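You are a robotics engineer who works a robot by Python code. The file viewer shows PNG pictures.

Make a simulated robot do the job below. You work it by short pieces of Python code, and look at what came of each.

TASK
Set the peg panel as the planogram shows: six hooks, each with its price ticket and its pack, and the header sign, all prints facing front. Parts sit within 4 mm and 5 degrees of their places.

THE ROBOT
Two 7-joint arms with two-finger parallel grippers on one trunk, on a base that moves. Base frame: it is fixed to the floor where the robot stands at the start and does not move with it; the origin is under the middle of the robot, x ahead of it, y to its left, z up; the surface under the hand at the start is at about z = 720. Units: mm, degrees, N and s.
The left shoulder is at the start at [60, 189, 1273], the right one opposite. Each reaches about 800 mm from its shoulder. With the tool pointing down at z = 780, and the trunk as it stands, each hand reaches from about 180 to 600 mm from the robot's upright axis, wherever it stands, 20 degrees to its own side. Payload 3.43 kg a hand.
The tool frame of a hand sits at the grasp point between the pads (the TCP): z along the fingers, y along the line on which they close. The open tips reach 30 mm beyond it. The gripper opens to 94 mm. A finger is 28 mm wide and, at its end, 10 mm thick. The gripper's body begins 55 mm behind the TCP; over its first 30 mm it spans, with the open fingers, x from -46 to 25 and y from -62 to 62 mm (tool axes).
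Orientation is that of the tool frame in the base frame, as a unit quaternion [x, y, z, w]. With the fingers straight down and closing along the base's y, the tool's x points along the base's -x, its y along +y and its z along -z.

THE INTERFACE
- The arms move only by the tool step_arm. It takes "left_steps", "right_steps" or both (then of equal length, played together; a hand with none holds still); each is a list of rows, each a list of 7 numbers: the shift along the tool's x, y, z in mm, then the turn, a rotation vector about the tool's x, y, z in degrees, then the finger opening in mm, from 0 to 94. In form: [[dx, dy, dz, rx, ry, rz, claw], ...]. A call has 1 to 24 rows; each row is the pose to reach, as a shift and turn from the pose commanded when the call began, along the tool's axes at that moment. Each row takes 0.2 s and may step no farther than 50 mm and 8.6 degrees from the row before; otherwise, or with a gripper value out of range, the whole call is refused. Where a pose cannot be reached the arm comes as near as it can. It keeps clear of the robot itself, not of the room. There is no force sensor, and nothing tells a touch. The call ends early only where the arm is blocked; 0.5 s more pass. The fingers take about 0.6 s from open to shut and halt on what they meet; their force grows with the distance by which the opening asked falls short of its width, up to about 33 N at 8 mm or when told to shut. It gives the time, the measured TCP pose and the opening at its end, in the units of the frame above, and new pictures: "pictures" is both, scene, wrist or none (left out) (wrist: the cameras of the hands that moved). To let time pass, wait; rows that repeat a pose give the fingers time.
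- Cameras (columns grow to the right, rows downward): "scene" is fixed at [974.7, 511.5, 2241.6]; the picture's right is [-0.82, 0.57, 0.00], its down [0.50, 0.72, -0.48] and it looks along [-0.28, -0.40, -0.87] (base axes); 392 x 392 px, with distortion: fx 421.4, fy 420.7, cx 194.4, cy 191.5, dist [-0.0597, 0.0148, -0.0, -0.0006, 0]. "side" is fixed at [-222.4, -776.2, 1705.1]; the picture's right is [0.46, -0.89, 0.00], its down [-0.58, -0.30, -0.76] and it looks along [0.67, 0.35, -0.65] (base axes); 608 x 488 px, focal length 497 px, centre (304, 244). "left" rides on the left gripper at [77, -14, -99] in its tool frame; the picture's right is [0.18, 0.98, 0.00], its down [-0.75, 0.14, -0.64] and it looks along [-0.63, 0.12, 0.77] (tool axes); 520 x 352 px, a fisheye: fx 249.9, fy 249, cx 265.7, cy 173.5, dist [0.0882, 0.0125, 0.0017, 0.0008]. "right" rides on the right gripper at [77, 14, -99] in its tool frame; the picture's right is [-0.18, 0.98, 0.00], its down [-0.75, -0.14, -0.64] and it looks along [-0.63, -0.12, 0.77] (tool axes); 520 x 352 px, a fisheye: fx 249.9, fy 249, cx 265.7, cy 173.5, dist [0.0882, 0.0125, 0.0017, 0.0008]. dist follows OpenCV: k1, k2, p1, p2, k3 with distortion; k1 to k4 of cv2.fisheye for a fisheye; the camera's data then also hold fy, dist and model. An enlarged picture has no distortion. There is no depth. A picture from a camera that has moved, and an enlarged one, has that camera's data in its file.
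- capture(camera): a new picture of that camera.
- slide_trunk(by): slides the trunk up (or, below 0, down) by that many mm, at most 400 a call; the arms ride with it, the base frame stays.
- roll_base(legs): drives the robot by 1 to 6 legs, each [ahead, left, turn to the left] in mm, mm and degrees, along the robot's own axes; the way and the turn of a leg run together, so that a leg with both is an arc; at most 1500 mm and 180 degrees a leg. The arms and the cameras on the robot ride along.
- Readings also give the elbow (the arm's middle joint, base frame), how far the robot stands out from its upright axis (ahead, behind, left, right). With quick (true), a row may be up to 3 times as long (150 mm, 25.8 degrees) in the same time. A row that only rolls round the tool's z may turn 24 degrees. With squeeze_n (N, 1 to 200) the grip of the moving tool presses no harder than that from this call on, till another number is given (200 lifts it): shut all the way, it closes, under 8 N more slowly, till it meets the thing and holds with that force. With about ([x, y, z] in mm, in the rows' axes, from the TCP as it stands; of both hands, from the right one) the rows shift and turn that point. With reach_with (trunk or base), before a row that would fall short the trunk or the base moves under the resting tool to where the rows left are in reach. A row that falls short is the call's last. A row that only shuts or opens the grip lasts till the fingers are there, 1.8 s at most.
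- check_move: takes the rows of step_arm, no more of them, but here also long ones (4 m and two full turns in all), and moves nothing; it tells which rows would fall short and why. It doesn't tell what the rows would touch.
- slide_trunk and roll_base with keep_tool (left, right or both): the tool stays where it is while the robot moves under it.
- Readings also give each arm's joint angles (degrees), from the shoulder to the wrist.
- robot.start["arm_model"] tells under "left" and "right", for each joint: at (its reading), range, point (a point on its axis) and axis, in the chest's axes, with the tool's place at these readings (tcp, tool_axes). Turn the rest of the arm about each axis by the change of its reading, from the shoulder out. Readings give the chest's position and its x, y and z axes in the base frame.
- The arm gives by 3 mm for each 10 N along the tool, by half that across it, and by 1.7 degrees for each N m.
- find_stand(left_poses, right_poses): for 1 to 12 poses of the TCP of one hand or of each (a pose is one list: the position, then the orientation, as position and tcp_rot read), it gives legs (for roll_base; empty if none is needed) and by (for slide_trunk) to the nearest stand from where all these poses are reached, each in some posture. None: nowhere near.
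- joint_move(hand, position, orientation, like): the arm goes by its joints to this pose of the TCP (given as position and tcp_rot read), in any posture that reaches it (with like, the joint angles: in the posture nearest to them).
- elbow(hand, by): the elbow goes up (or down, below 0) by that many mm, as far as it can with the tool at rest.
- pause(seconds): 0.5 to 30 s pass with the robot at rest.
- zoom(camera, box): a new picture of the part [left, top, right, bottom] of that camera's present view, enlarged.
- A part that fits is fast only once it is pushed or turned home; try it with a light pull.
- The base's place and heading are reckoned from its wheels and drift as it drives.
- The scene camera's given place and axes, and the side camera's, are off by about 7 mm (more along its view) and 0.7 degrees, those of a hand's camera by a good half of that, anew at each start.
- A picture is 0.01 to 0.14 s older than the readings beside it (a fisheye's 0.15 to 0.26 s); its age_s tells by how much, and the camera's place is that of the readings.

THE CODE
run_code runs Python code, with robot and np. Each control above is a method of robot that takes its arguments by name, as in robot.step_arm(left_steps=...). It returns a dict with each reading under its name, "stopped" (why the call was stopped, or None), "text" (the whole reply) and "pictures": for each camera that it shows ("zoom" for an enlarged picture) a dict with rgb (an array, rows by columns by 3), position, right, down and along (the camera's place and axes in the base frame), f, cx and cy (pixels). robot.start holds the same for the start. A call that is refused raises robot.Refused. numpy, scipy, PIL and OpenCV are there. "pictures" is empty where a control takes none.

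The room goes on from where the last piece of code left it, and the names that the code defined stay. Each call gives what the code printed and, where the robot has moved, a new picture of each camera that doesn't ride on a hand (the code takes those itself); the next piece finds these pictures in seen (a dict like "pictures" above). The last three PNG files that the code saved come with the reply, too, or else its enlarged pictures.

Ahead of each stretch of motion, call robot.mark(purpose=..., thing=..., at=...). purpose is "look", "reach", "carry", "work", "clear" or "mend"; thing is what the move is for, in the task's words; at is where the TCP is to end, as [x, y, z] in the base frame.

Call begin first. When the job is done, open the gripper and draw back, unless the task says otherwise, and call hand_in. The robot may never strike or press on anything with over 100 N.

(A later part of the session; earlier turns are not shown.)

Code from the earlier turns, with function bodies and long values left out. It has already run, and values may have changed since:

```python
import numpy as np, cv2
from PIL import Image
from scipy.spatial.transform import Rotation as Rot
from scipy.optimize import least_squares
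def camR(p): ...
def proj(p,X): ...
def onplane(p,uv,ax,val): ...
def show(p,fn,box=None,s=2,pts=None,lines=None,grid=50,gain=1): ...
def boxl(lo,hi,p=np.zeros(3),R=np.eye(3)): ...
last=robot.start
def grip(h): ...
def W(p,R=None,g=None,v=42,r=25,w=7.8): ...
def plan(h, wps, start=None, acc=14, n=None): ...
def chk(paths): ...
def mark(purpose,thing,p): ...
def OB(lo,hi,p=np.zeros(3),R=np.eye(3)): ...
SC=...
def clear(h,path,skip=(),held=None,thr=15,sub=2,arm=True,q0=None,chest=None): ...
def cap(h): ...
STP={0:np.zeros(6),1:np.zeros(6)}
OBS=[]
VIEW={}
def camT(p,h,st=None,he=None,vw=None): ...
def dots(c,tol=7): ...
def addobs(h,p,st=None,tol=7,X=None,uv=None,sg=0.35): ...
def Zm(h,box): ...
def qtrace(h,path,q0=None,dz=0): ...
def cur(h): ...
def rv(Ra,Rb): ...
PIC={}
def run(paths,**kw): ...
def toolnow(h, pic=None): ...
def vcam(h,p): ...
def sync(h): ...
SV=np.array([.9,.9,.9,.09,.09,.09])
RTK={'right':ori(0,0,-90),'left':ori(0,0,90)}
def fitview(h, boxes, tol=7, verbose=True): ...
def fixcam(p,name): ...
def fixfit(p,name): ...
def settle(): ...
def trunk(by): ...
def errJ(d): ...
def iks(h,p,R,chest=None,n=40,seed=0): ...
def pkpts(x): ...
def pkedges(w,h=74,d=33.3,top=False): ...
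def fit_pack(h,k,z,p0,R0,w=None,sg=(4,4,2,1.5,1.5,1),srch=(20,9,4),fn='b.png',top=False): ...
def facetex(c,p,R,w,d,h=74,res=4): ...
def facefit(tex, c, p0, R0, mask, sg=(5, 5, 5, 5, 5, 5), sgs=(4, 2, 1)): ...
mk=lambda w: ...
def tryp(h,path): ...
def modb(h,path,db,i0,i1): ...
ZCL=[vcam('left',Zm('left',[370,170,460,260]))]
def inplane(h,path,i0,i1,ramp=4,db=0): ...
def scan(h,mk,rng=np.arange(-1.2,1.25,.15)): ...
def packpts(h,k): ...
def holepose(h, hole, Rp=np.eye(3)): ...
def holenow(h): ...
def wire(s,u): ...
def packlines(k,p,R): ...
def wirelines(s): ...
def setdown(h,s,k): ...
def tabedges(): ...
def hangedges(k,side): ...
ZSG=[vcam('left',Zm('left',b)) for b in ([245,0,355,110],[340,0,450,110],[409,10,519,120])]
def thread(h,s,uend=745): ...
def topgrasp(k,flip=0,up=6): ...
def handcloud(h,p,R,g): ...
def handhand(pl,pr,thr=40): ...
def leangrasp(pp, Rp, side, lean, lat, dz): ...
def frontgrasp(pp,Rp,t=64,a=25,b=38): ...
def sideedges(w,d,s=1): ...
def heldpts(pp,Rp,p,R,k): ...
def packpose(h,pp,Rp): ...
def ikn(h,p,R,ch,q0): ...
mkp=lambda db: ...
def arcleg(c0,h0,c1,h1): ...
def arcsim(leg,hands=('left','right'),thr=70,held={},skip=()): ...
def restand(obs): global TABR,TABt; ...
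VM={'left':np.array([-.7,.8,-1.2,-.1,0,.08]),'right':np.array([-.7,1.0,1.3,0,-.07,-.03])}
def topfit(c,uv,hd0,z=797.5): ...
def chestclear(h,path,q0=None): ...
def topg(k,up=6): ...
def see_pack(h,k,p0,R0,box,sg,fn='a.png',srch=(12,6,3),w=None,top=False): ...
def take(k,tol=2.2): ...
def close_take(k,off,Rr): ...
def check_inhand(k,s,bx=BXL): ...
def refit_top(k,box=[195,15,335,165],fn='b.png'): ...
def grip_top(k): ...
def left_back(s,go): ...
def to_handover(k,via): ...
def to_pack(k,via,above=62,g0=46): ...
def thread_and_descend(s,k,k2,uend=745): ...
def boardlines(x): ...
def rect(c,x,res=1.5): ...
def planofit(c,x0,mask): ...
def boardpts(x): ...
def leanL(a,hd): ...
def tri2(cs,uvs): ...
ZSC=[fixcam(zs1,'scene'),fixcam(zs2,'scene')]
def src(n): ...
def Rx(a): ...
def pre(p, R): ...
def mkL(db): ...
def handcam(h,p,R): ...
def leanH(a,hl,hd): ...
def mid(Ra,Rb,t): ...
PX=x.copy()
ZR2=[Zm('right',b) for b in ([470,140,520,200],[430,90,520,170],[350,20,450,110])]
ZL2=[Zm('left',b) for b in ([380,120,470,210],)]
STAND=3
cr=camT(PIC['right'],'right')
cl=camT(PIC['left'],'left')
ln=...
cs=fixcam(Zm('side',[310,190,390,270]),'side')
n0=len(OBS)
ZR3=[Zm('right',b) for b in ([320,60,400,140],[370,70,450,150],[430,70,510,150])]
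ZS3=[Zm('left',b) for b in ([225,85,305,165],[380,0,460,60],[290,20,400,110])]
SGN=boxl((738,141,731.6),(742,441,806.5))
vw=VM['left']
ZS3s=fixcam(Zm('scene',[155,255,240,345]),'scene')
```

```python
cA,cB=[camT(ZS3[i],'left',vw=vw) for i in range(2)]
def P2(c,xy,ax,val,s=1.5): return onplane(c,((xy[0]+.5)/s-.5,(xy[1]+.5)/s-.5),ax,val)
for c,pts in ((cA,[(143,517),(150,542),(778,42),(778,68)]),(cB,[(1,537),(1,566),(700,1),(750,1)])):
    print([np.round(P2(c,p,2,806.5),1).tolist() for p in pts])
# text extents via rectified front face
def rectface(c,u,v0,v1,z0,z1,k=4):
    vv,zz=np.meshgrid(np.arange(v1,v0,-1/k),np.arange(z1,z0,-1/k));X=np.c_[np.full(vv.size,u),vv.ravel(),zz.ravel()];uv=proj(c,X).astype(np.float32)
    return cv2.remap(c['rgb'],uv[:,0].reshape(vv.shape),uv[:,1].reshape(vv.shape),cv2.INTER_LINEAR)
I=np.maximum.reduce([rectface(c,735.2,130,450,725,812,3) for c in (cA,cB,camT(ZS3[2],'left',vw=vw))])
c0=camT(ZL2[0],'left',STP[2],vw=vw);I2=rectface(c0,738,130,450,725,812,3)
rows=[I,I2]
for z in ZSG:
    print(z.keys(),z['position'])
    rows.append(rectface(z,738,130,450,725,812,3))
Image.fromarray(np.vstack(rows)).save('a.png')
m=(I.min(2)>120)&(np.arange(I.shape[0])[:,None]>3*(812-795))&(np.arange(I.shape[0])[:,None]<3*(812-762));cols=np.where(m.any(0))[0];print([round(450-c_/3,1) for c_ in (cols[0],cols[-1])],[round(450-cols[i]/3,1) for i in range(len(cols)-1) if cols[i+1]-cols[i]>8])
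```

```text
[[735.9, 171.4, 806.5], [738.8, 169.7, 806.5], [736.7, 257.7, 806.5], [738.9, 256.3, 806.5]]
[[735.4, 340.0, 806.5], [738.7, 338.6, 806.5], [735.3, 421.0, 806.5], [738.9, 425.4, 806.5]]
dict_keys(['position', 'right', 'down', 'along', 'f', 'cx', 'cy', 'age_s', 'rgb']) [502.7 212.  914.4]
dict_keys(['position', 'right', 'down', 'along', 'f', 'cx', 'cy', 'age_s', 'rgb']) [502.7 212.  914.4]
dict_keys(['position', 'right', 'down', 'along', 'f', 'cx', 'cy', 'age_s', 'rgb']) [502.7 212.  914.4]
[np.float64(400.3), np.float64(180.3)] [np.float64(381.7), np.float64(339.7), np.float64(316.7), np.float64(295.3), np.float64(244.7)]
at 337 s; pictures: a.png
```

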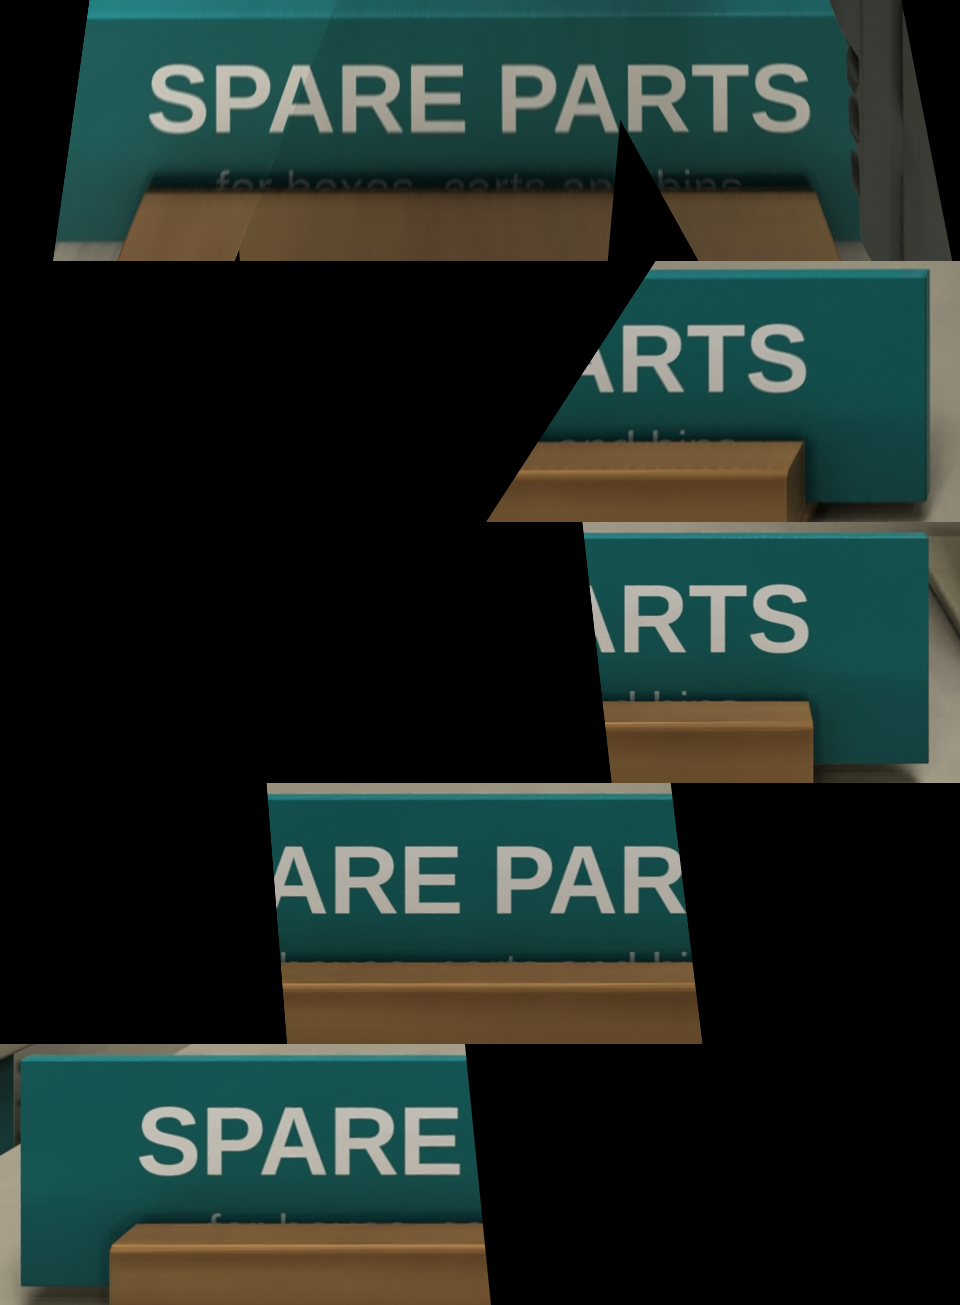

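```python
key=('left',STAND,tuple(np.round(PIC['left']['position'],1)));VIEW[key]=VM['left'].copy();sync('left');sync('right')
RS=RTK['left'];pG=np.array([737.2,290.3,814.5])
SC['sign']=[OB((735.4,140.3,731),(739,440.3,806))]
print(SC['sign'])
pth=plan('left',[W(pG+[0,0,52],RS,26,v=40,r=22),W(pG,RS,26,v=16)],acc=10)
print(len(pth));clear('left',pth,thr=30);chestclear('left',pth)
r=chk({'left':pth})
if 'every row' in r['text']:
    mark('reach','header sign',pG)
    run({'left':pth},squeeze_n=200);settle()
    PIC['left']=cap('left');key=('left',STAND,tuple(np.round(PIC['left']['position'],1)));VIEW[key]=VM['left'].copy()
    p,R=toolnow('left');print(p-pG,rv(R,RS))
    c=vcam('left',PIC['left']);SGN=boxl((735.4,140.3,731),(739,440.3,806));show(c,'a.png',s=1.7,lines=SGN)
    z=vcam('left',Zm('left',[210,40,330,160]));show(z,'b.png',s=1.5,lines=SGN)
```

```text
sync left [-1.4  0.2 -1.3] [-0.02, 0.04, 0.06]
sync right [-0.1 -0.4  1. ] [-0.03, -0.14, -0.06]
[(array([737.2, 290.3, 768.5]), array([[1., 0., 0.],
       [0., 1., 0.],
       [0., 0., 1.]]), array([  1.8, 150. ,  37.5]))]
12
left clear: {('fing', 'sign'): (11.2, 11)} | ik err 0.0 q [43.0, 78.0, 33.0, 44.0, 0.0, 25.0, -133.0]
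left to chest [196, 194, 190, 185, 180, 175, 171, 167, 163, 158, 154, 152]
check: 12 rows; every row is in reach
left cmd [737.2 290.3 814.5] | read [0.3 0.3 1.5] [0.05, 0.07, -0.03] | cam [0.7 0.2 3. ] [0.15, 0.1, -0.11] | grip 25.8 q [43, 77, 33, 44, 0, 25, -133]
t 340.2 chest [ 353.8 -193.9 1303.8]
[0.  0.8 2.2] [0.09, 0.04, -0.02]
at 341 s; pictures: scene, side, a.png, b.png
```

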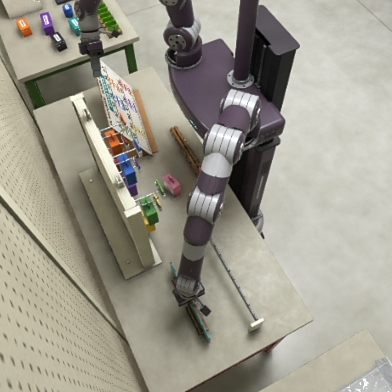

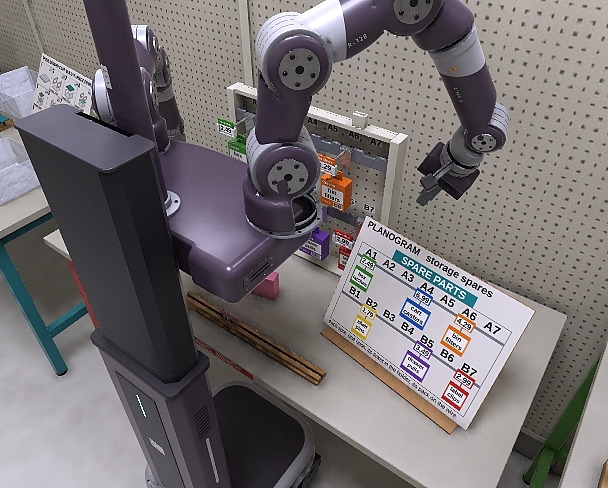

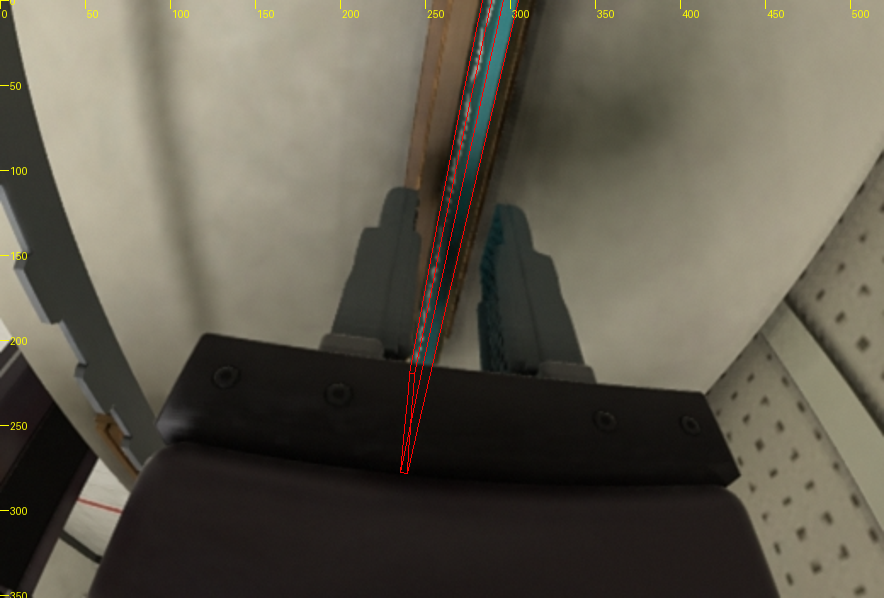

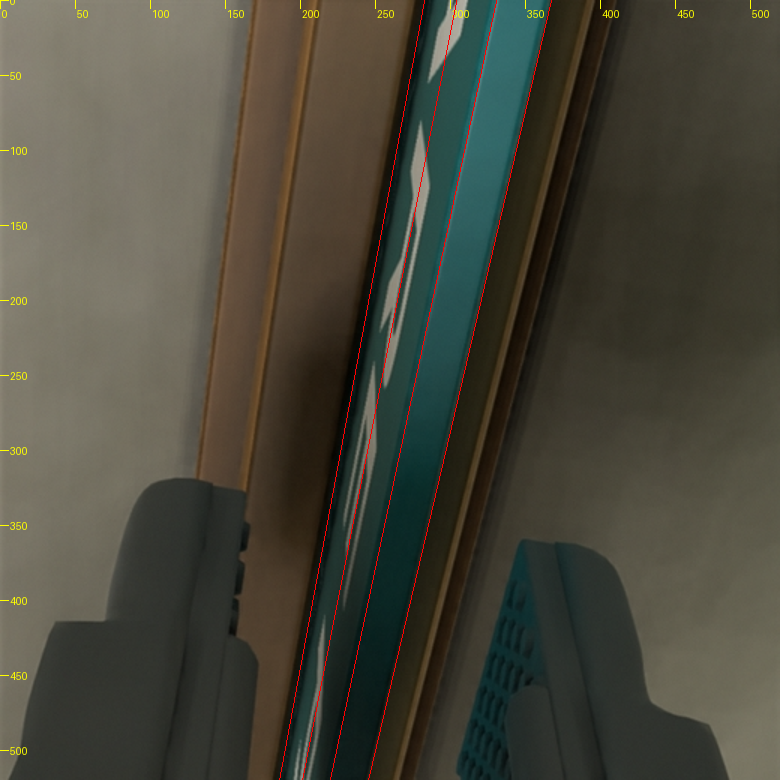

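```python
pG0,RG0=toolnow('left');print(pG0)
p,R=cur('left')
run({'left':[(p,R,0.)]});settle()
print(grip('left'))
PIC['left']=cap('left');key=('left',STAND,tuple(np.round(PIC['left']['position'],1)));VIEW[key]=VM['left'].copy()
pG1,RG1=toolnow('left');print(pG1-pG0,rv(RG1,RS))
SGN=boxl((735.2,140.3,731),(739.2,440.3,806))
z=vcam('left',Zm('left',[210,40,330,160]));show(z,'a.png',s=1.5,lines=SGN)
ZG=[Zm('left',b) for b in ([240,0,330,90],[215,130,305,220])]
z=fixcam(Zm('scene',[155,255,240,345]),'scene');show(z,'b.png',s=2.2,lines=boxl((738,141,731.6),(742,441,806.5)))
```

```text
[737.2 291.1 816.7]
left cmd [737.2 290.3 814.5] | read [1.1 1.  2.1] [0.21, 0.08, -0.03] | cam [0.3 0.7 3.3] [0.15, 0.1, -0.12] | grip 3.1 q [43, 77, 33, 44, 0, 25, -133]
t 341.2 chest [ 353.8 -193.9 1303.8]
3.1
[-0.3  0.6  0. ] [0.04, 0.12, -0.04]
at 342 s; pictures: scene, side, a.png, b.png
```

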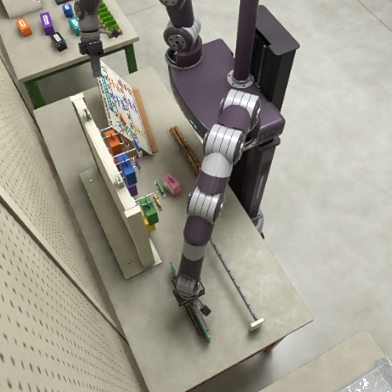

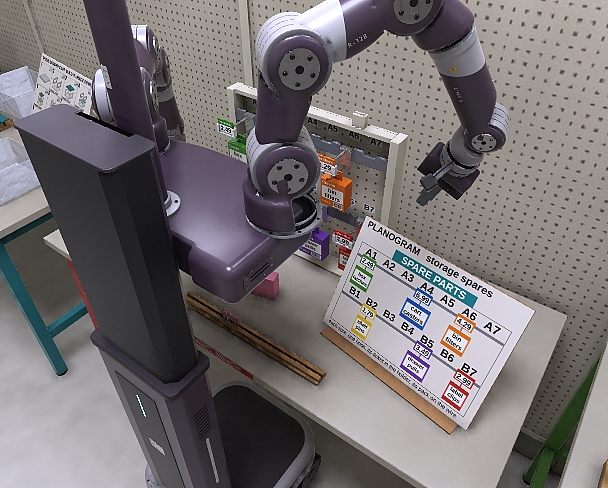

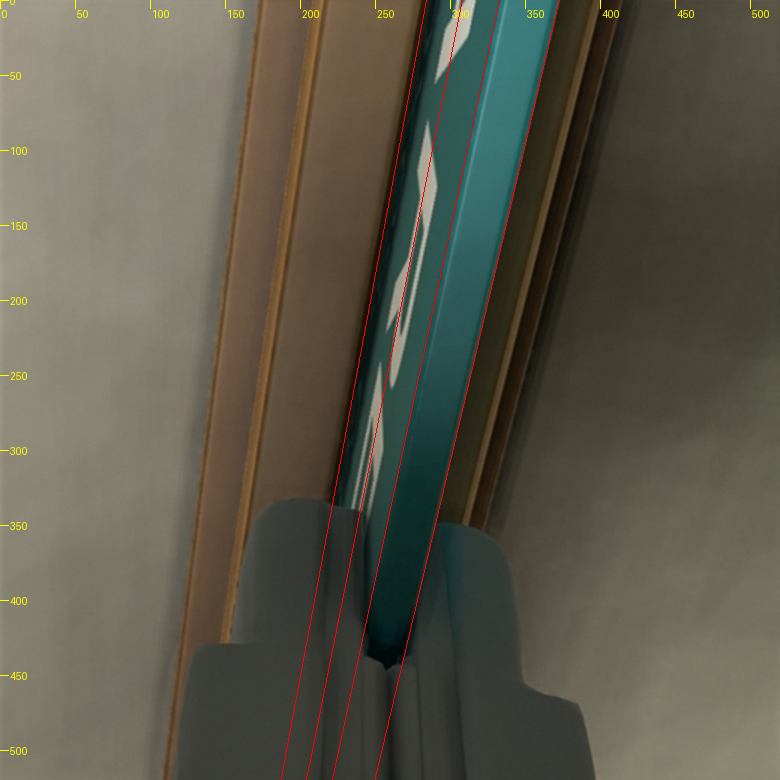

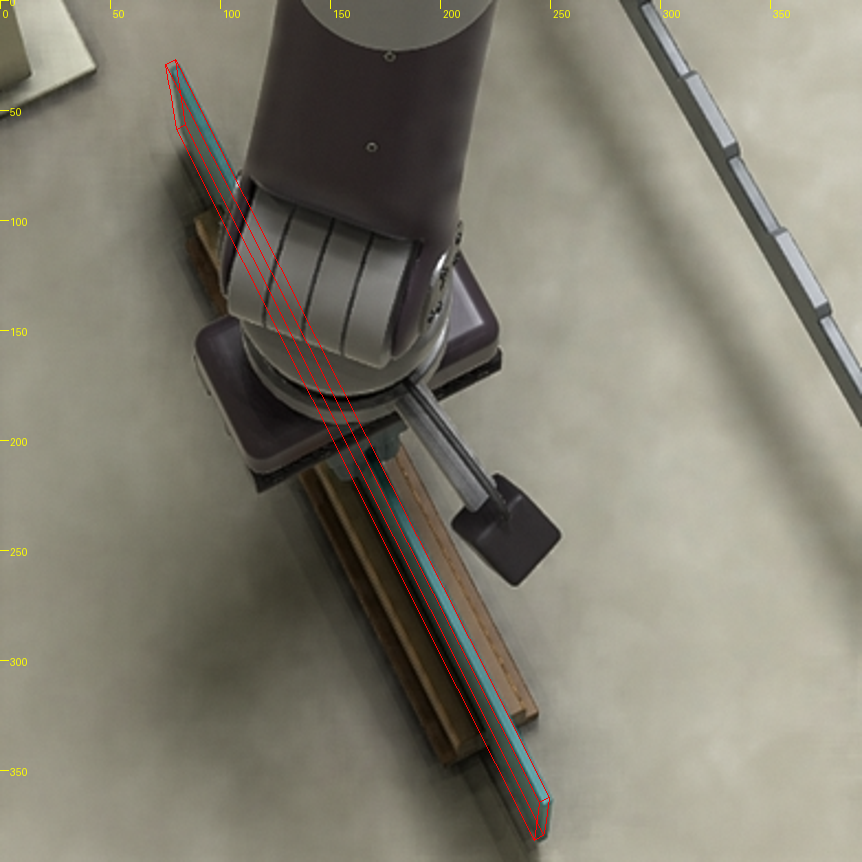

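```python
SGT=np.array([RG1.T@(np.array(x)-pG1) for x in [(737.2,290.3,731),]])[0];print('sign bottom centre in tool',SGT)
mark('carry','header sign',np.array([801.5,-157.3,1258.]))
trunk(113);settle()
print(last['trunk travel left (down, up)'],grip('left'))
z=fixcam(Zm('scene',[155,255,240,345]),'scene');show(z,'a.png',s=2.2,lines=boxl((738,141,731.6+113),(742,441,806.5+113)))
PIC['right']=cap('right');show(camT(PIC['right'],'right',vw=VM['right']),'b.png',s=1.7)
PIC['left']=cap('left');show(camT(PIC['left'],'left',vw=VM['left']),'c.png',s=1.7)
```

```text
sign bottom centre in tool [-1.4  0.5 85.7]
trunk moved [  0.9   0.5 113.2] None []
left cmd [737.5 290.1 927.5] | read [1.8 1.7 1.2] [0.21, 0.08, -0.03] | cam [1.3 1.3 3.4] [0.05, 0.08, -0.07] | grip 3.1 q [43, 77, 33, 44, 0, 25, -133]
right cmd [ 694.3 -527.8 1254. ] | read [-0.5 -0.1 -2. ] [0.03, 0.17, -0.05] | cam [ 0.1 -0.7 -3.2] [0.14, 0.04, 0.05] | grip 0.0 q [43, 7, 43, 97, 35, 48, -72]
t 343.6 chest [ 354.4 -194.1 1414.7]
[-987.0, 3.0] 3.1
at 344 s; pictures: scene, side, a.png, b.png, c.png
```

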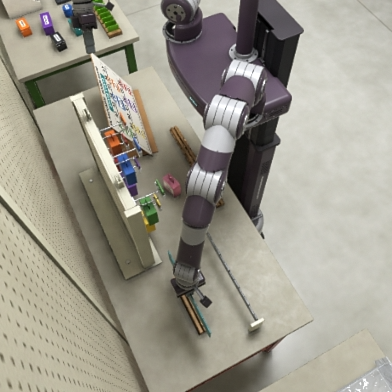

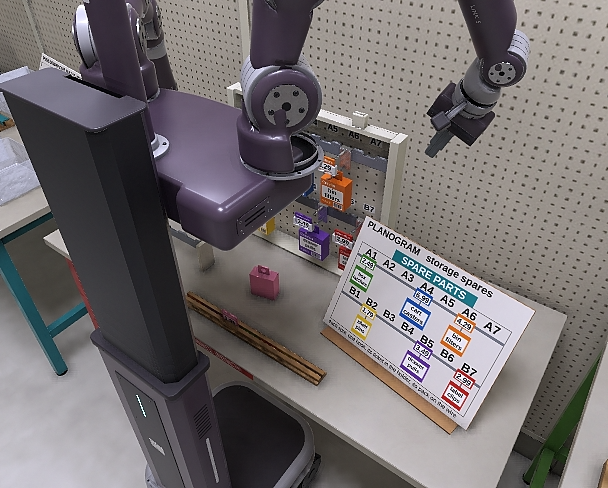

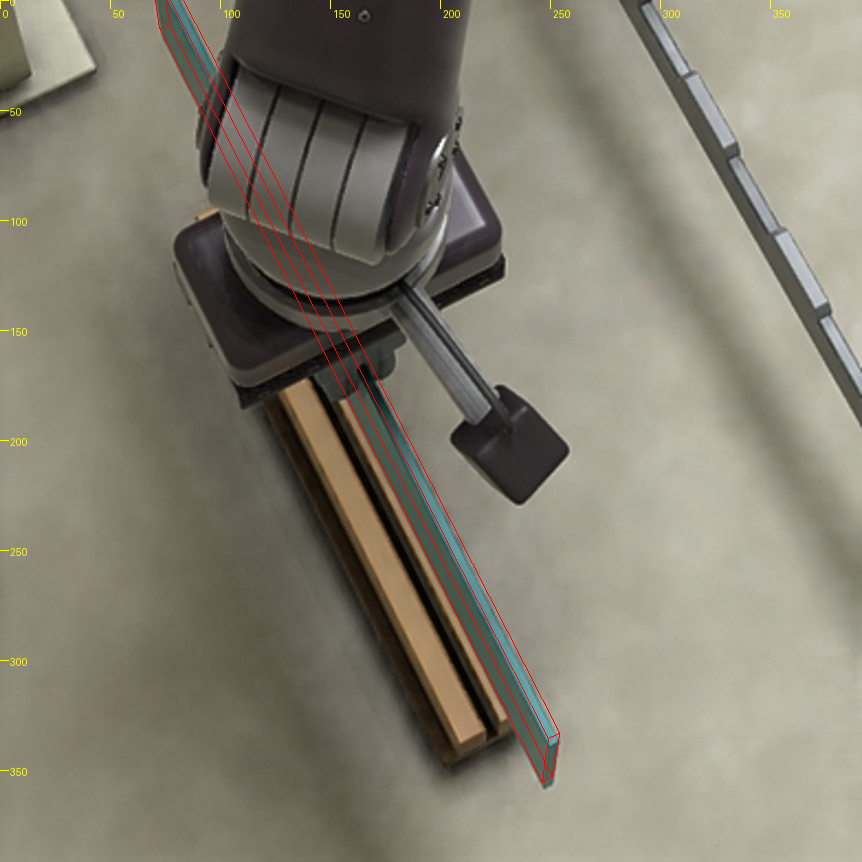

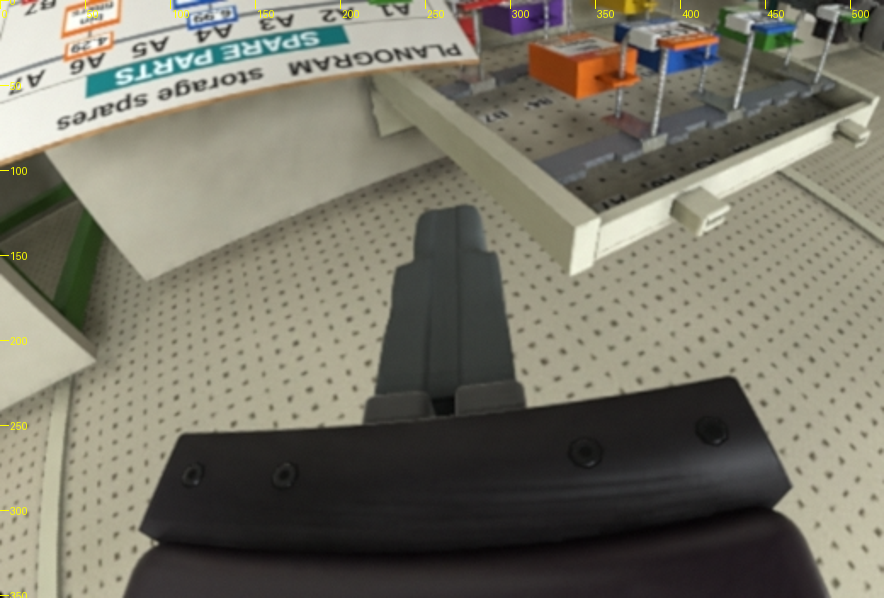

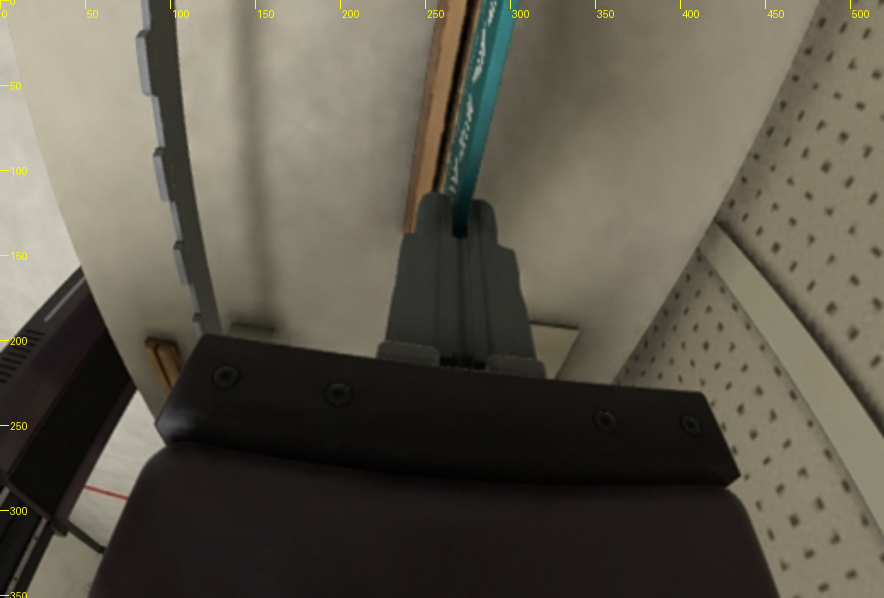

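```python
fitview('right',[[270,45,350,125],[330,45,410,125],[390,30,470,110],[430,25,500,95]])
CR=vcam('right',Zm('right',[390,100,440,150]));CL=vcam('right',Zm('right',[478,55,518,95]))
def clipl(uc=801.5,vin=-283.8,L=25,we=6,sw=4.5,jw=5.8,z0=1171,z1=1203,sgn=-1):
    a,b,c_=vin,vin+sgn*L,vin+sgn*(L+we)
    return boxl((uc-sw/2-jw,min(a,b),z0),(uc-sw/2,max(a,b),z1))+boxl((uc+sw/2,min(a,b),z0),(uc+sw/2+jw,max(a,b),z1))+boxl((uc-sw/2-jw,min(b,c_),z0),(uc+sw/2+jw,max(b,c_),z1))
show(CR,'a.png',s=1.7,gain=1.0);show(CL,'b.png',s=1.7)
CS=fixfit(Zm('side',[335,100,385,140]),'side');show(CS,'c.png',s=1.5)
```

```text
right dots [28, 30, 36, 20] inl 111 med 0.19 view [0.02, 2.13, 2.41, -0.15, -0.03, -0.04] sd [0.09, 0.05, 0.1] 
   tool [ 694.1 -526.6 1253.6] - cmd [-0.2  1.2 -0.4] [-0.02, -0.01, -0.0]
few dots
at 344 s; pictures: a.png, b.png, c.png
```

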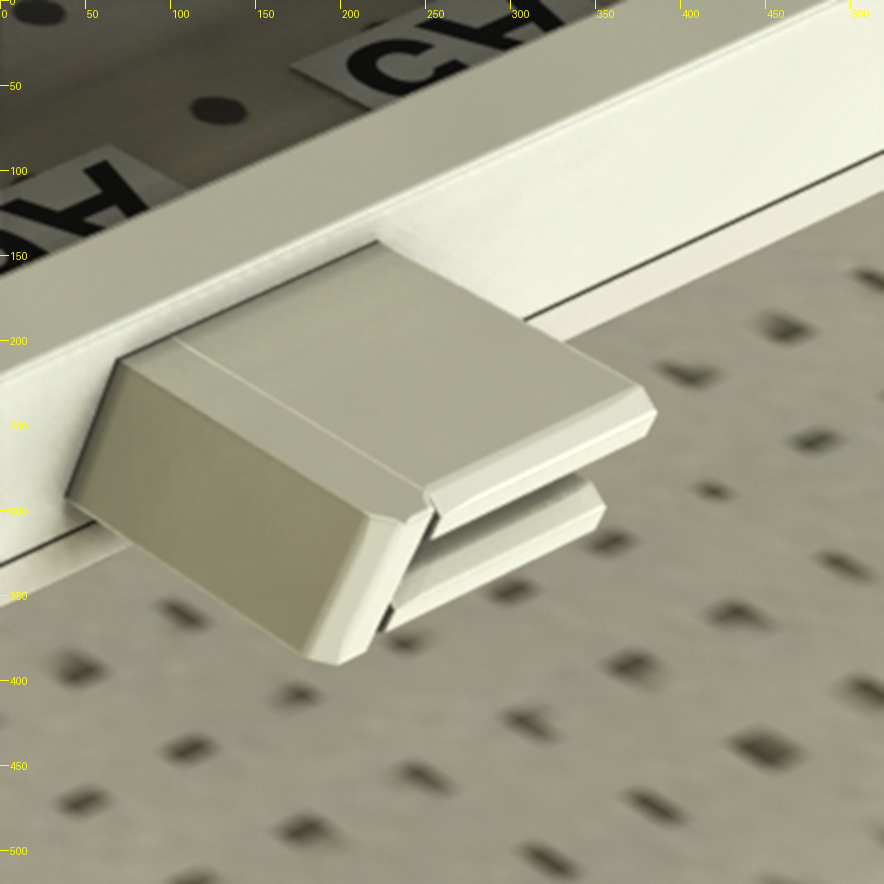

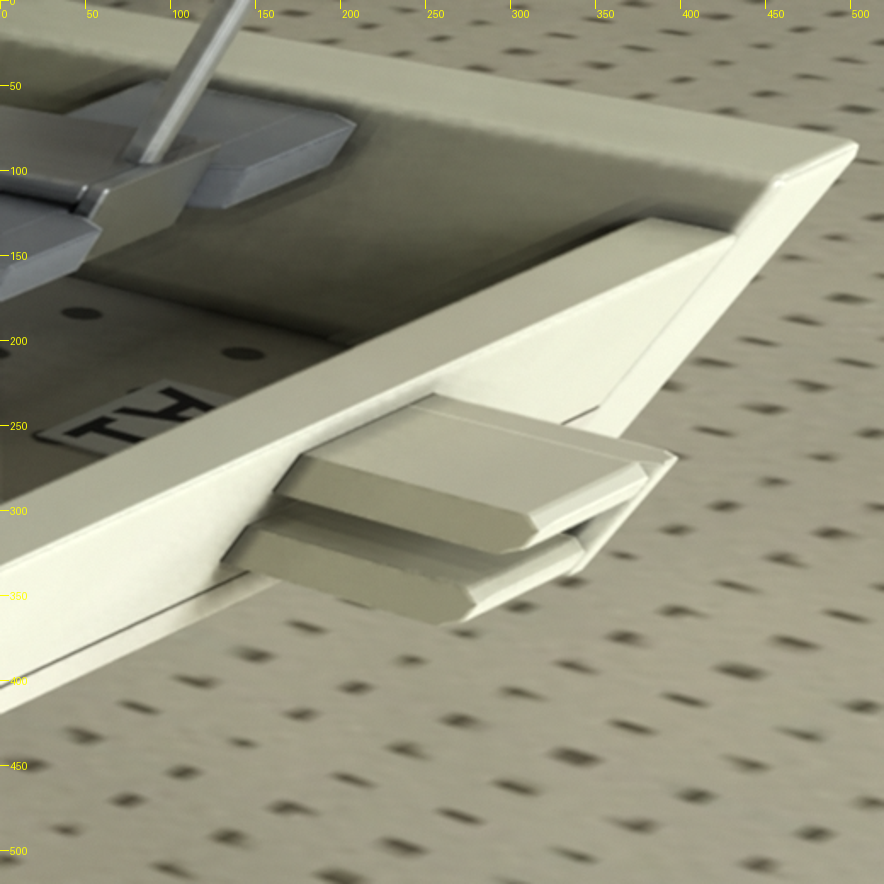

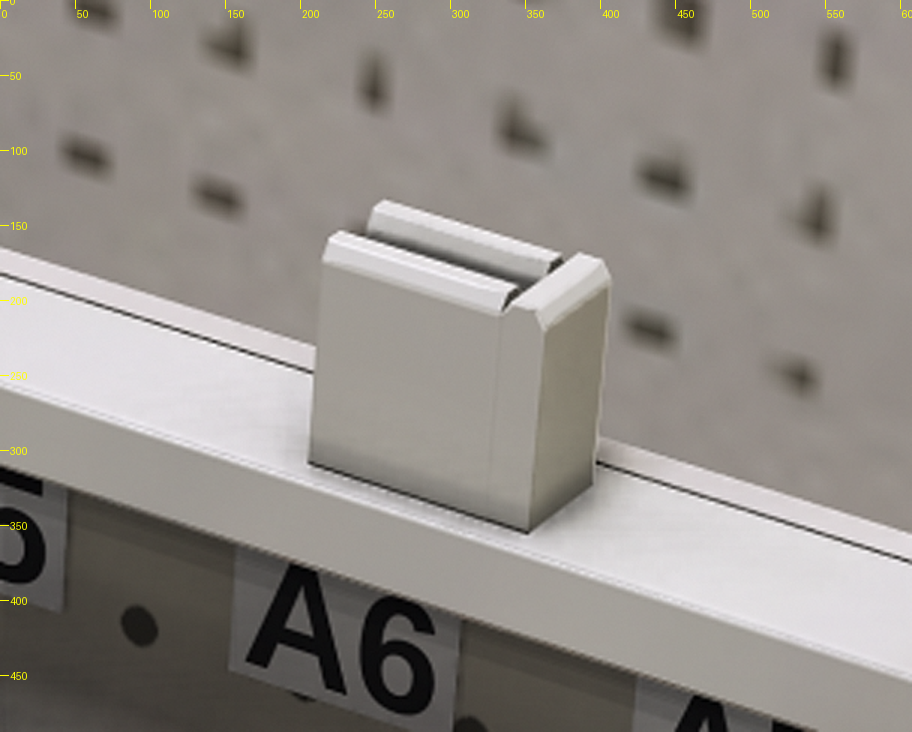

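```python
# earlier right view (stand 2), registered on its own dots
def pnp(cs,tol=7):
    obs=[(c,*dots(c,tol)) for c in cs];obs=[o for o in obs if len(o[1])]
    def mk(c,x):
        q=dict(c);q['position']=c['position']+x[:3];q['right'],q['down'],q['along']=(Rot.from_rotvec(np.radians(x[3:])).as_matrix()@camR(c)).T;return q
    s=least_squares(lambda x:np.concatenate([((proj(mk(c,x),X)-uv)/.4).ravel() for c,X,uv in obs]+[x/[1.5,1.5,1.5,.2,.2,.2]]),np.zeros(6),loss='soft_l1')
    print('pnp',[len(o[1]) for o in obs],np.round(s.x,2).tolist(),np.round(np.median(np.abs(s.fun))*.4,2));return lambda c:mk(c,s.x)
c2s=[camT(p,'right',STP[2],vw=VM['right']) for p in ZR2];fx2=pnp(c2s,9);CR2=fx2(c2s[0])
sz=[fixcam(Zm('side',b),'side') for b in ([320,120,400,200],[310,180,390,260])];fxs=pnp(sz,6);CS=fxs(fixcam(Zm('side',[335,100,385,140]),'side'))
names=['uc','vc','Lh','L','we','sw','jw','z0','z1','c','ch']
def cpt(x,sg,U,V,Zc):
    uc,vc,Lh,L,we,sw,jw,z0,z1,c,ch=x[:11];uf=uc-sw/2-jw;ub=uc+sw/2+jw
    u=dict(f=uf,f1=uf+c,f2=uf+jw-c,f3=uf+jw,b3=ub-jw,b2=ub-jw+c,b1=ub-c,b=ub)[U]
    v=vc+sg*dict(i=Lh-L,w=Lh,w1=Lh+c,o1=Lh+we-c,o=Lh+we)[V];z=dict(b=z0,c=z1-ch,t=z1)[Zc]
    return [u,v,z]
OB_=[(CR,1.7,-1,[('f i b',377,240),('f o b',118,358),('b o b',65,497),('f w b',174,337),('f i c',640,384),('f1 i t',657,411),('f2 i t',645,435),('b2 i t',606,508),('b1 i t',594,532),('b3 i c',590,480),('f o c',370,513),('b o c',305,657),('f o1 t',403,523),('f w1 t',433,510),('b o1 t',338,665),('b w1 t',366,650),('f w c',424,490)]),
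(CL,1.7,1,[('f i b',300,455),('f3 i b',275,492),('b3 i b',250,525),('b i b',222,561),('f o b',436,394),('f i c',528,513),('f1 i t',538,531),('f2 i t',527,546),('f3 i c',497,553),('b3 i c',467,586),('b2 i t',476,603),('b1 i t',464,620),('b i c',437,624),('f o1 t',677,459),('f o c',666,450)]),
(CS,1.5,-1,[('f i b',309,463),('f o b',529,533),('b o b',593,484),('f i c',322,262),('f1 i t',331,238),('f2 i t',341,231),('b2 i t',375,207),('b1 i t',386,200),('f o c',543,330),('f o1 t',536,309),('b o c',610,283),('b o1 t',602,260),('b w1 t',582,252)]),
(CR2,1.5,-1,[('f i b',428,359),('f o b',358,394),('b o b',267,465),('f i c',636,466),('f1 i t',644,485),('f o c',563,509),('b o c',467,581),('b o1 t',485,589)])]
def fclip(x):
    r=[]
    for k,(c,s,sg,pts) in enumerate(OB_):
        X=np.array([cpt(x,sg,*p[0].split()) for p in pts])+x[11+3*k:14+3*k];uv=(np.array([p[1:] for p in pts])+.5)/s-.5
        r.append(((proj(c,X)-uv)/1.0).ravel())
    return np.concatenate(r+[x[11:]/np.repeat([.25,.35,.8,.5],3)])
s=least_squares(fclip,np.r_[801.5,-157.3,151,25,6,4.5,6,1172,1203,2,3,np.zeros(12)],loss='soft_l1');CX=s.x
sd=np.sqrt(np.diag(np.linalg.inv(s.jac.T@s.jac)));print({n:(round(float(v),2),round(float(e),2)) for n,v,e in zip(names,s.x,sd)});print(np.round(s.x[11:],2).tolist(),np.round(np.sqrt(np.mean(s.fun**2)),2))
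```

```text
pnp [1, 20, 14] [-2.71, 1.96, 0.77, -0.24, 0.06, -0.1] 0.1
pnp [21, 23] [-0.92, -2.53, -0.57, 0.03, -0.07, 0.07] 0.06
{'uc': (801.51, 0.52), 'vc': (-158.72, 1.06), 'Lh': (150.85, 0.59), 'L': (25.55, 0.15), 'we': (6.22, 0.15), 'sw': (5.05, 0.15), 'jw': (5.42, 0.09), 'z0': (1173.67, 0.4), 'z1': (1203.33, 0.35), 'c': (1.51, 0.07), 'ch': (2.35, 0.07)}
[-0.09, -0.0, 0.03, 0.15, -0.0, 0.04, 0.01, -0.12, -0.11, 0.05, 0.06, -0.18] 0.74
at 344 s; pictures: 1409_zoom.png, 1410_zoom.png, 1411_zoom.png
```

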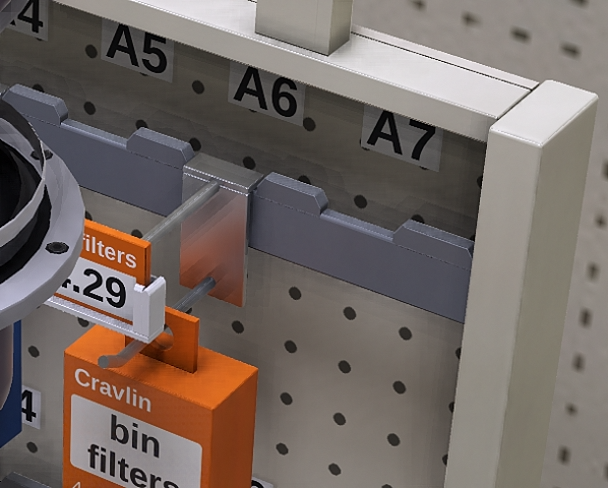

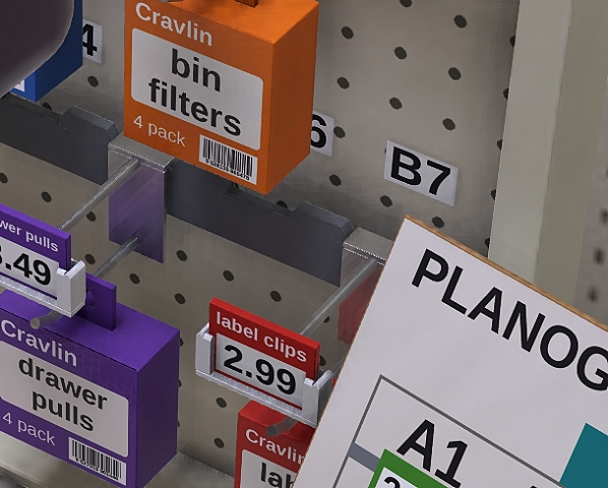

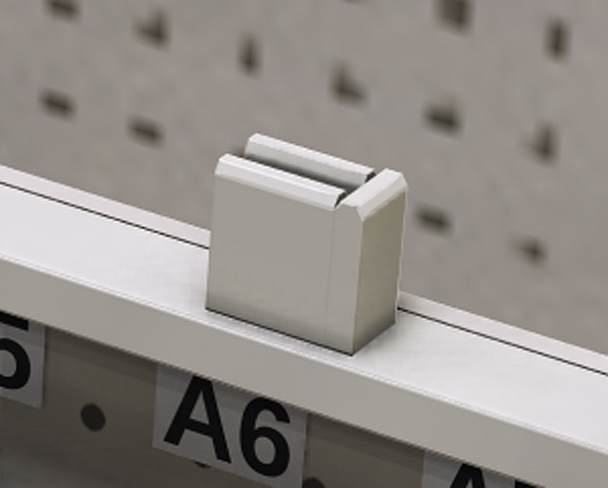

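```python
s=least_squares(lambda x:np.r_[fclip(x),(x[1]+157.3)/.4],CX,loss='soft_l1');CX=s.x;print({n:round(float(v),2) for n,v in zip(names,s.x)})
uc,vc,Lh,L_,we,sw,jw,zb,zt=CX[:9]
SC['clips']=[OB((uc-sw/2-jw,min(vc+sg*(Lh-L_),vc+sg*(Lh+we)),zb),(uc+sw/2+jw,max(vc+sg*(Lh-L_),vc+sg*(Lh+we)),zt)) for sg in (1,-1)]
SC.pop('sign',None)
SH=np.array([[x+SGT[0],y+SGT[1],z] for x in np.linspace(-150,150,61) for y in (-2,2) for z in (SGT[2],SGT[2]-37,SGT[2]-75)])
key=('left',STAND,tuple(np.round(PIC['left']['position'],1)));VIEW[key]=VM['left'].copy();sync('left')
pH=np.array([uc+1.0,vc,zt+8])-RS@SGT;print(pH)
wps=[W((737,268,1225),RS,0,v=40,r=70),W((752,110,1308),RS,0,v=42,r=70),W(pH+[-12,60,14],RS,0,v=40,r=40),W(pH,RS,0,v=22)]
pth=plan('left',wps,acc=9);print(len(pth))
clear('left',pth,held=SH,thr=50);chestclear('left',pth);qtrace('left',pth[1::2]+pth[-1:])
handhand(pth,[(*cur('right'),0)],thr=200)
r=chk({'left':pth})
```

```text
{'uc': 802.02, 'vc': -157.49, 'Lh': 151.4, 'L': 25.61, 'we': 6.22, 'sw': 5.06, 'jw': 5.43, 'z0': 1173.3, 'z1': 1203.02, 'c': 1.52, 'ch': 2.36}
sync left [0.3 1.9 2.5] [-0.09, 0.09, 0.02]
[ 802.6 -156.1 1296.7]
24
left clear: {('held', 'panel'): (40.0, 23), ('held', 'clips'): (8.0, 23)} | ik err 0.0 q [-21.0, 16.0, 33.0, 80.0, 0.0, 51.0, -69.0]
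left to chest [156, 161, 168, 180, 194, 209, 224, 239, 253, 264, 274, 271, 267, 265, 264, 263, 262, 263, 265, 266, 267, 268, 268, 269]
   0 [738. 290. 951.] [  43.   72.   35.   48.    0.   25. -133.] 0.0
   1 [ 738.  286. 1006.] [  42.   59.   39.   56.    0.   26. -132.] 0.0
   2 [ 737.  280. 1083.] [  42.   44.   41.   66.    0.   29. -132.] 0.0
   3 [ 737.  273. 1160.] [  41.   31.   41.   73.    0.   35. -131.] 0.0
   4 [ 739.  247. 1225.] [  38.   20.   39.   80.    0.   40. -128.] 0.0
   5 [ 745.  184. 1269.] [  30.   10.   40.   87.    0.   43. -120.] 0.0
   6 [ 753.  111. 1299.] [  19.    3.   39.   92.    0.   46. -109.] 0.0
   7 [ 766.   36. 1309.] [  7.   1.  38.  93.   0.  47. -97.] 0.0
   8 [ 780.  -40. 1310.] [ -5.   4.  37.  90.   0.  48. -85.] 0.0
   9 [ 791.  -98. 1309.] [-13.   8.  36.  86.   0.  50. -76.] 0.0
   10 [ 799. -138. 1301.] [-19.  13.  35.  82.   0.  51. -71.] 0.0
   11 [ 803. -156. 1297.] [-21.  15.  34.  79.   0.  51. -69.] 0.0
   12 [ 803. -156. 1297.] [-21.  15.  34.  79.   0.  51. -69.] 0.0
left-right hands {}
check: 24 rows; every row is in reach
at 344 s; pictures: scene, side
```

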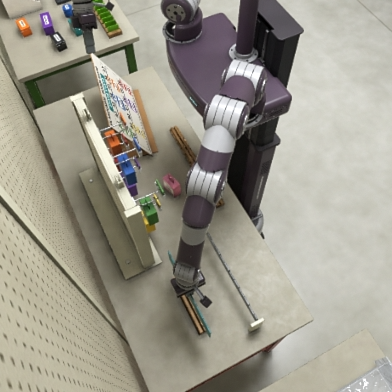

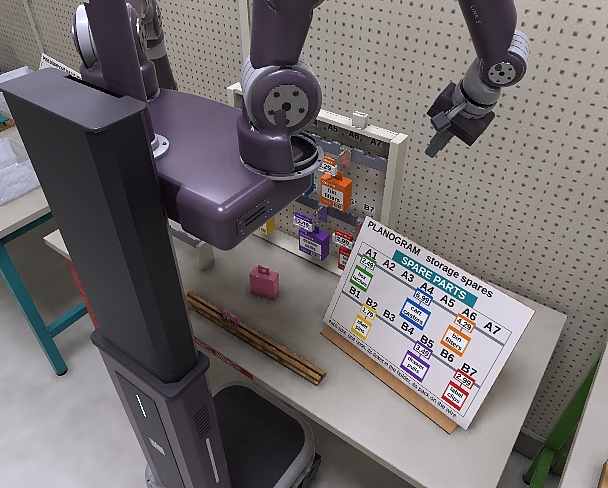

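```python
pH=np.array([uc,vc,zt+9])-RS@SGT
wps=[W((737,268,1225),RS,0,v=40,r=70),W((752,110,1308),RS,0,v=42,r=70),W(pH+[-12,60,13],RS,0,v=40,r=40),W(pH,RS,0,v=22)]
pth=plan('left',wps,acc=9)
r=chk({'left':pth})
if 'every row' in r['text']:
    mark('carry','header sign',pH-[0,0,9+zt-zb])
    run({'left':pth});settle()
    fitview('left',[[310,0,420,110],[380,0,490,110],[310,100,430,230]])
    fitview('right',[[270,45,350,125],[330,45,410,125],[390,30,470,110],[430,25,500,95]])
    p,R=toolnow('left')
    def signl(p,R): return boxl((-150,-2,-75),(150,2,0),p+R@SGT,R)
    CR=vcam('right',Zm('right',[390,100,450,160]));CL=vcam('right',Zm('right',[480,55,520,95]))
    CS=fxs(fixcam(Zm('side',[335,90,385,130]),'side'))
    show(CR,'a.png',s=1.7,lines=signl(p,R));show(CL,'b.png',s=1.7,lines=signl(p,R));show(CS,'c.png',s=1.5,lines=signl(p,R))
```

```text
check: 24 rows; every row is in reach
left cmd [ 801.6 -156.1 1297.7] | read [-2.1 -3.  -3.6] [0.23, -0.24, 0.05] | cam [-2.6 -2.9 -2.6] [0.21, -0.2, -0.09] | grip 3.1 q [-21, 16, 32, 83, 0, 49, -68]
t 350.0 chest [ 354.3 -196.  1416. ]
no dots
right dots [28, 31, 37, 20] inl 112 med 0.2 view [0.66, 3.1, 2.16, -0.13, -0.04, 0.06] sd [0.09, 0.05, 0.1] 
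   tool [ 694.6 -528.5 1253.4] - cmd [ 0.3 -0.7 -0.6] [0.06, -0.0, -0.0]
at 351 s; pictures: scene, side, a.png, b.png, c.png
```

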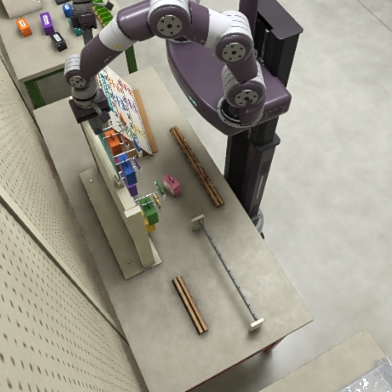

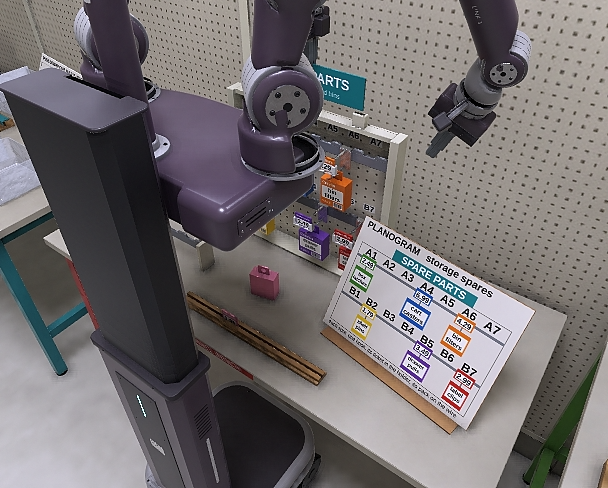

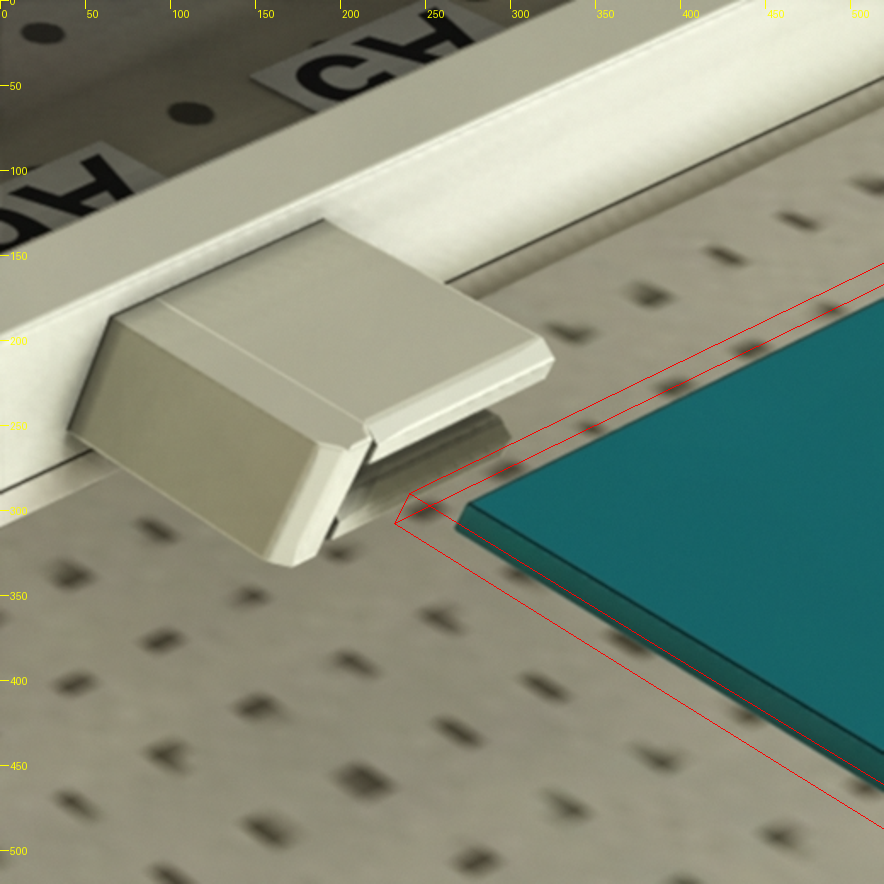

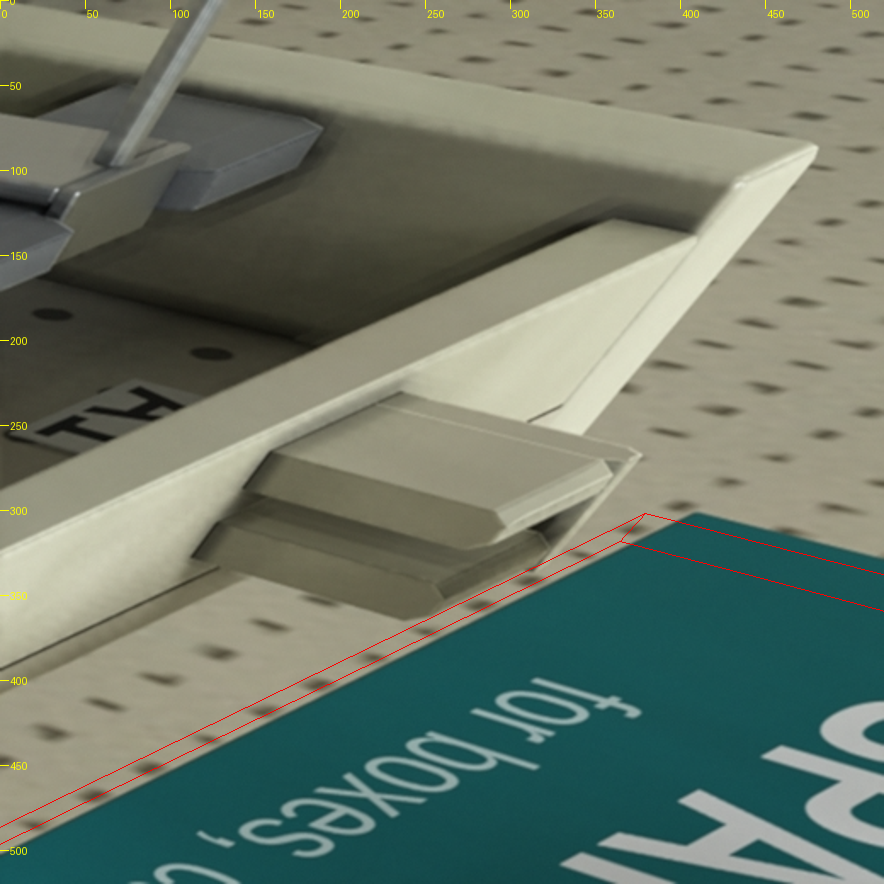

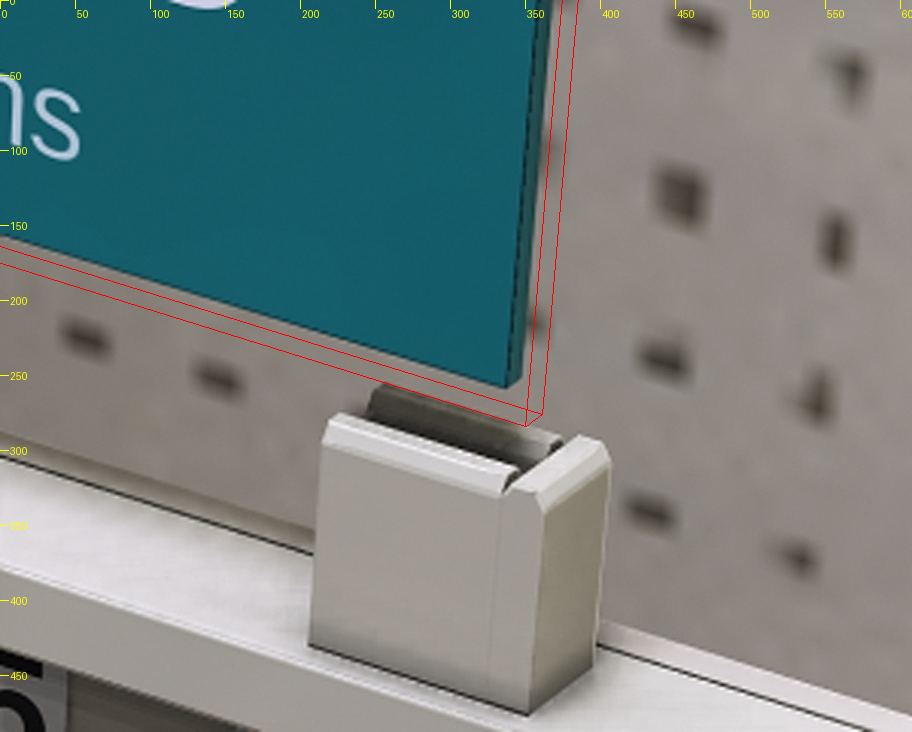

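```python
def cliplines(x=None):
    x=CX if x is None else x;L=[]
    for sg in (1,-1):
        P=lambda s:cpt(x,sg,*s.split())
        for V in 'iw':
            L.append(np.array([P(f'{U} {V} {Z}') for U,Z in (('f','b'),('f','c'),('f1','t'),('f2','t'),('f3','c'),('f3','b'),('f','b'))]))
            L.append(np.array([P(f'{U} {V} {Z}') for U,Z in (('b','b'),('b','c'),('b1','t'),('b2','t'),('b3','c'),('b3','b'),('b','b'))]))
        for U in 'fb': L.append(np.array([P(f'{U} {V} {Z}') for V,Z in (('w','c'),('w1','t'),('o1','t'),('o','c'),('o','b'),('i','b'))]))
        for V,Z in (('w1','t'),('o1','t'),('o','b')): L.append(np.array([P(f'f {V} {Z}'),P(f'b {V} {Z}')]))
    return L
CC_=fixcam(Zm('scene',[98,155,138,195]),'scene')
show(CC_,'a.png',s=2.3);show(CC_,'b.png',s=2.3,lines=cliplines())
CT=vcam('right',Zm('right',[440,130,520,210]));show(CT,'c.png',s=1.5,lines=signl(p,R))
```

```text
at 351 s; pictures: a.png, b.png, c.png
```

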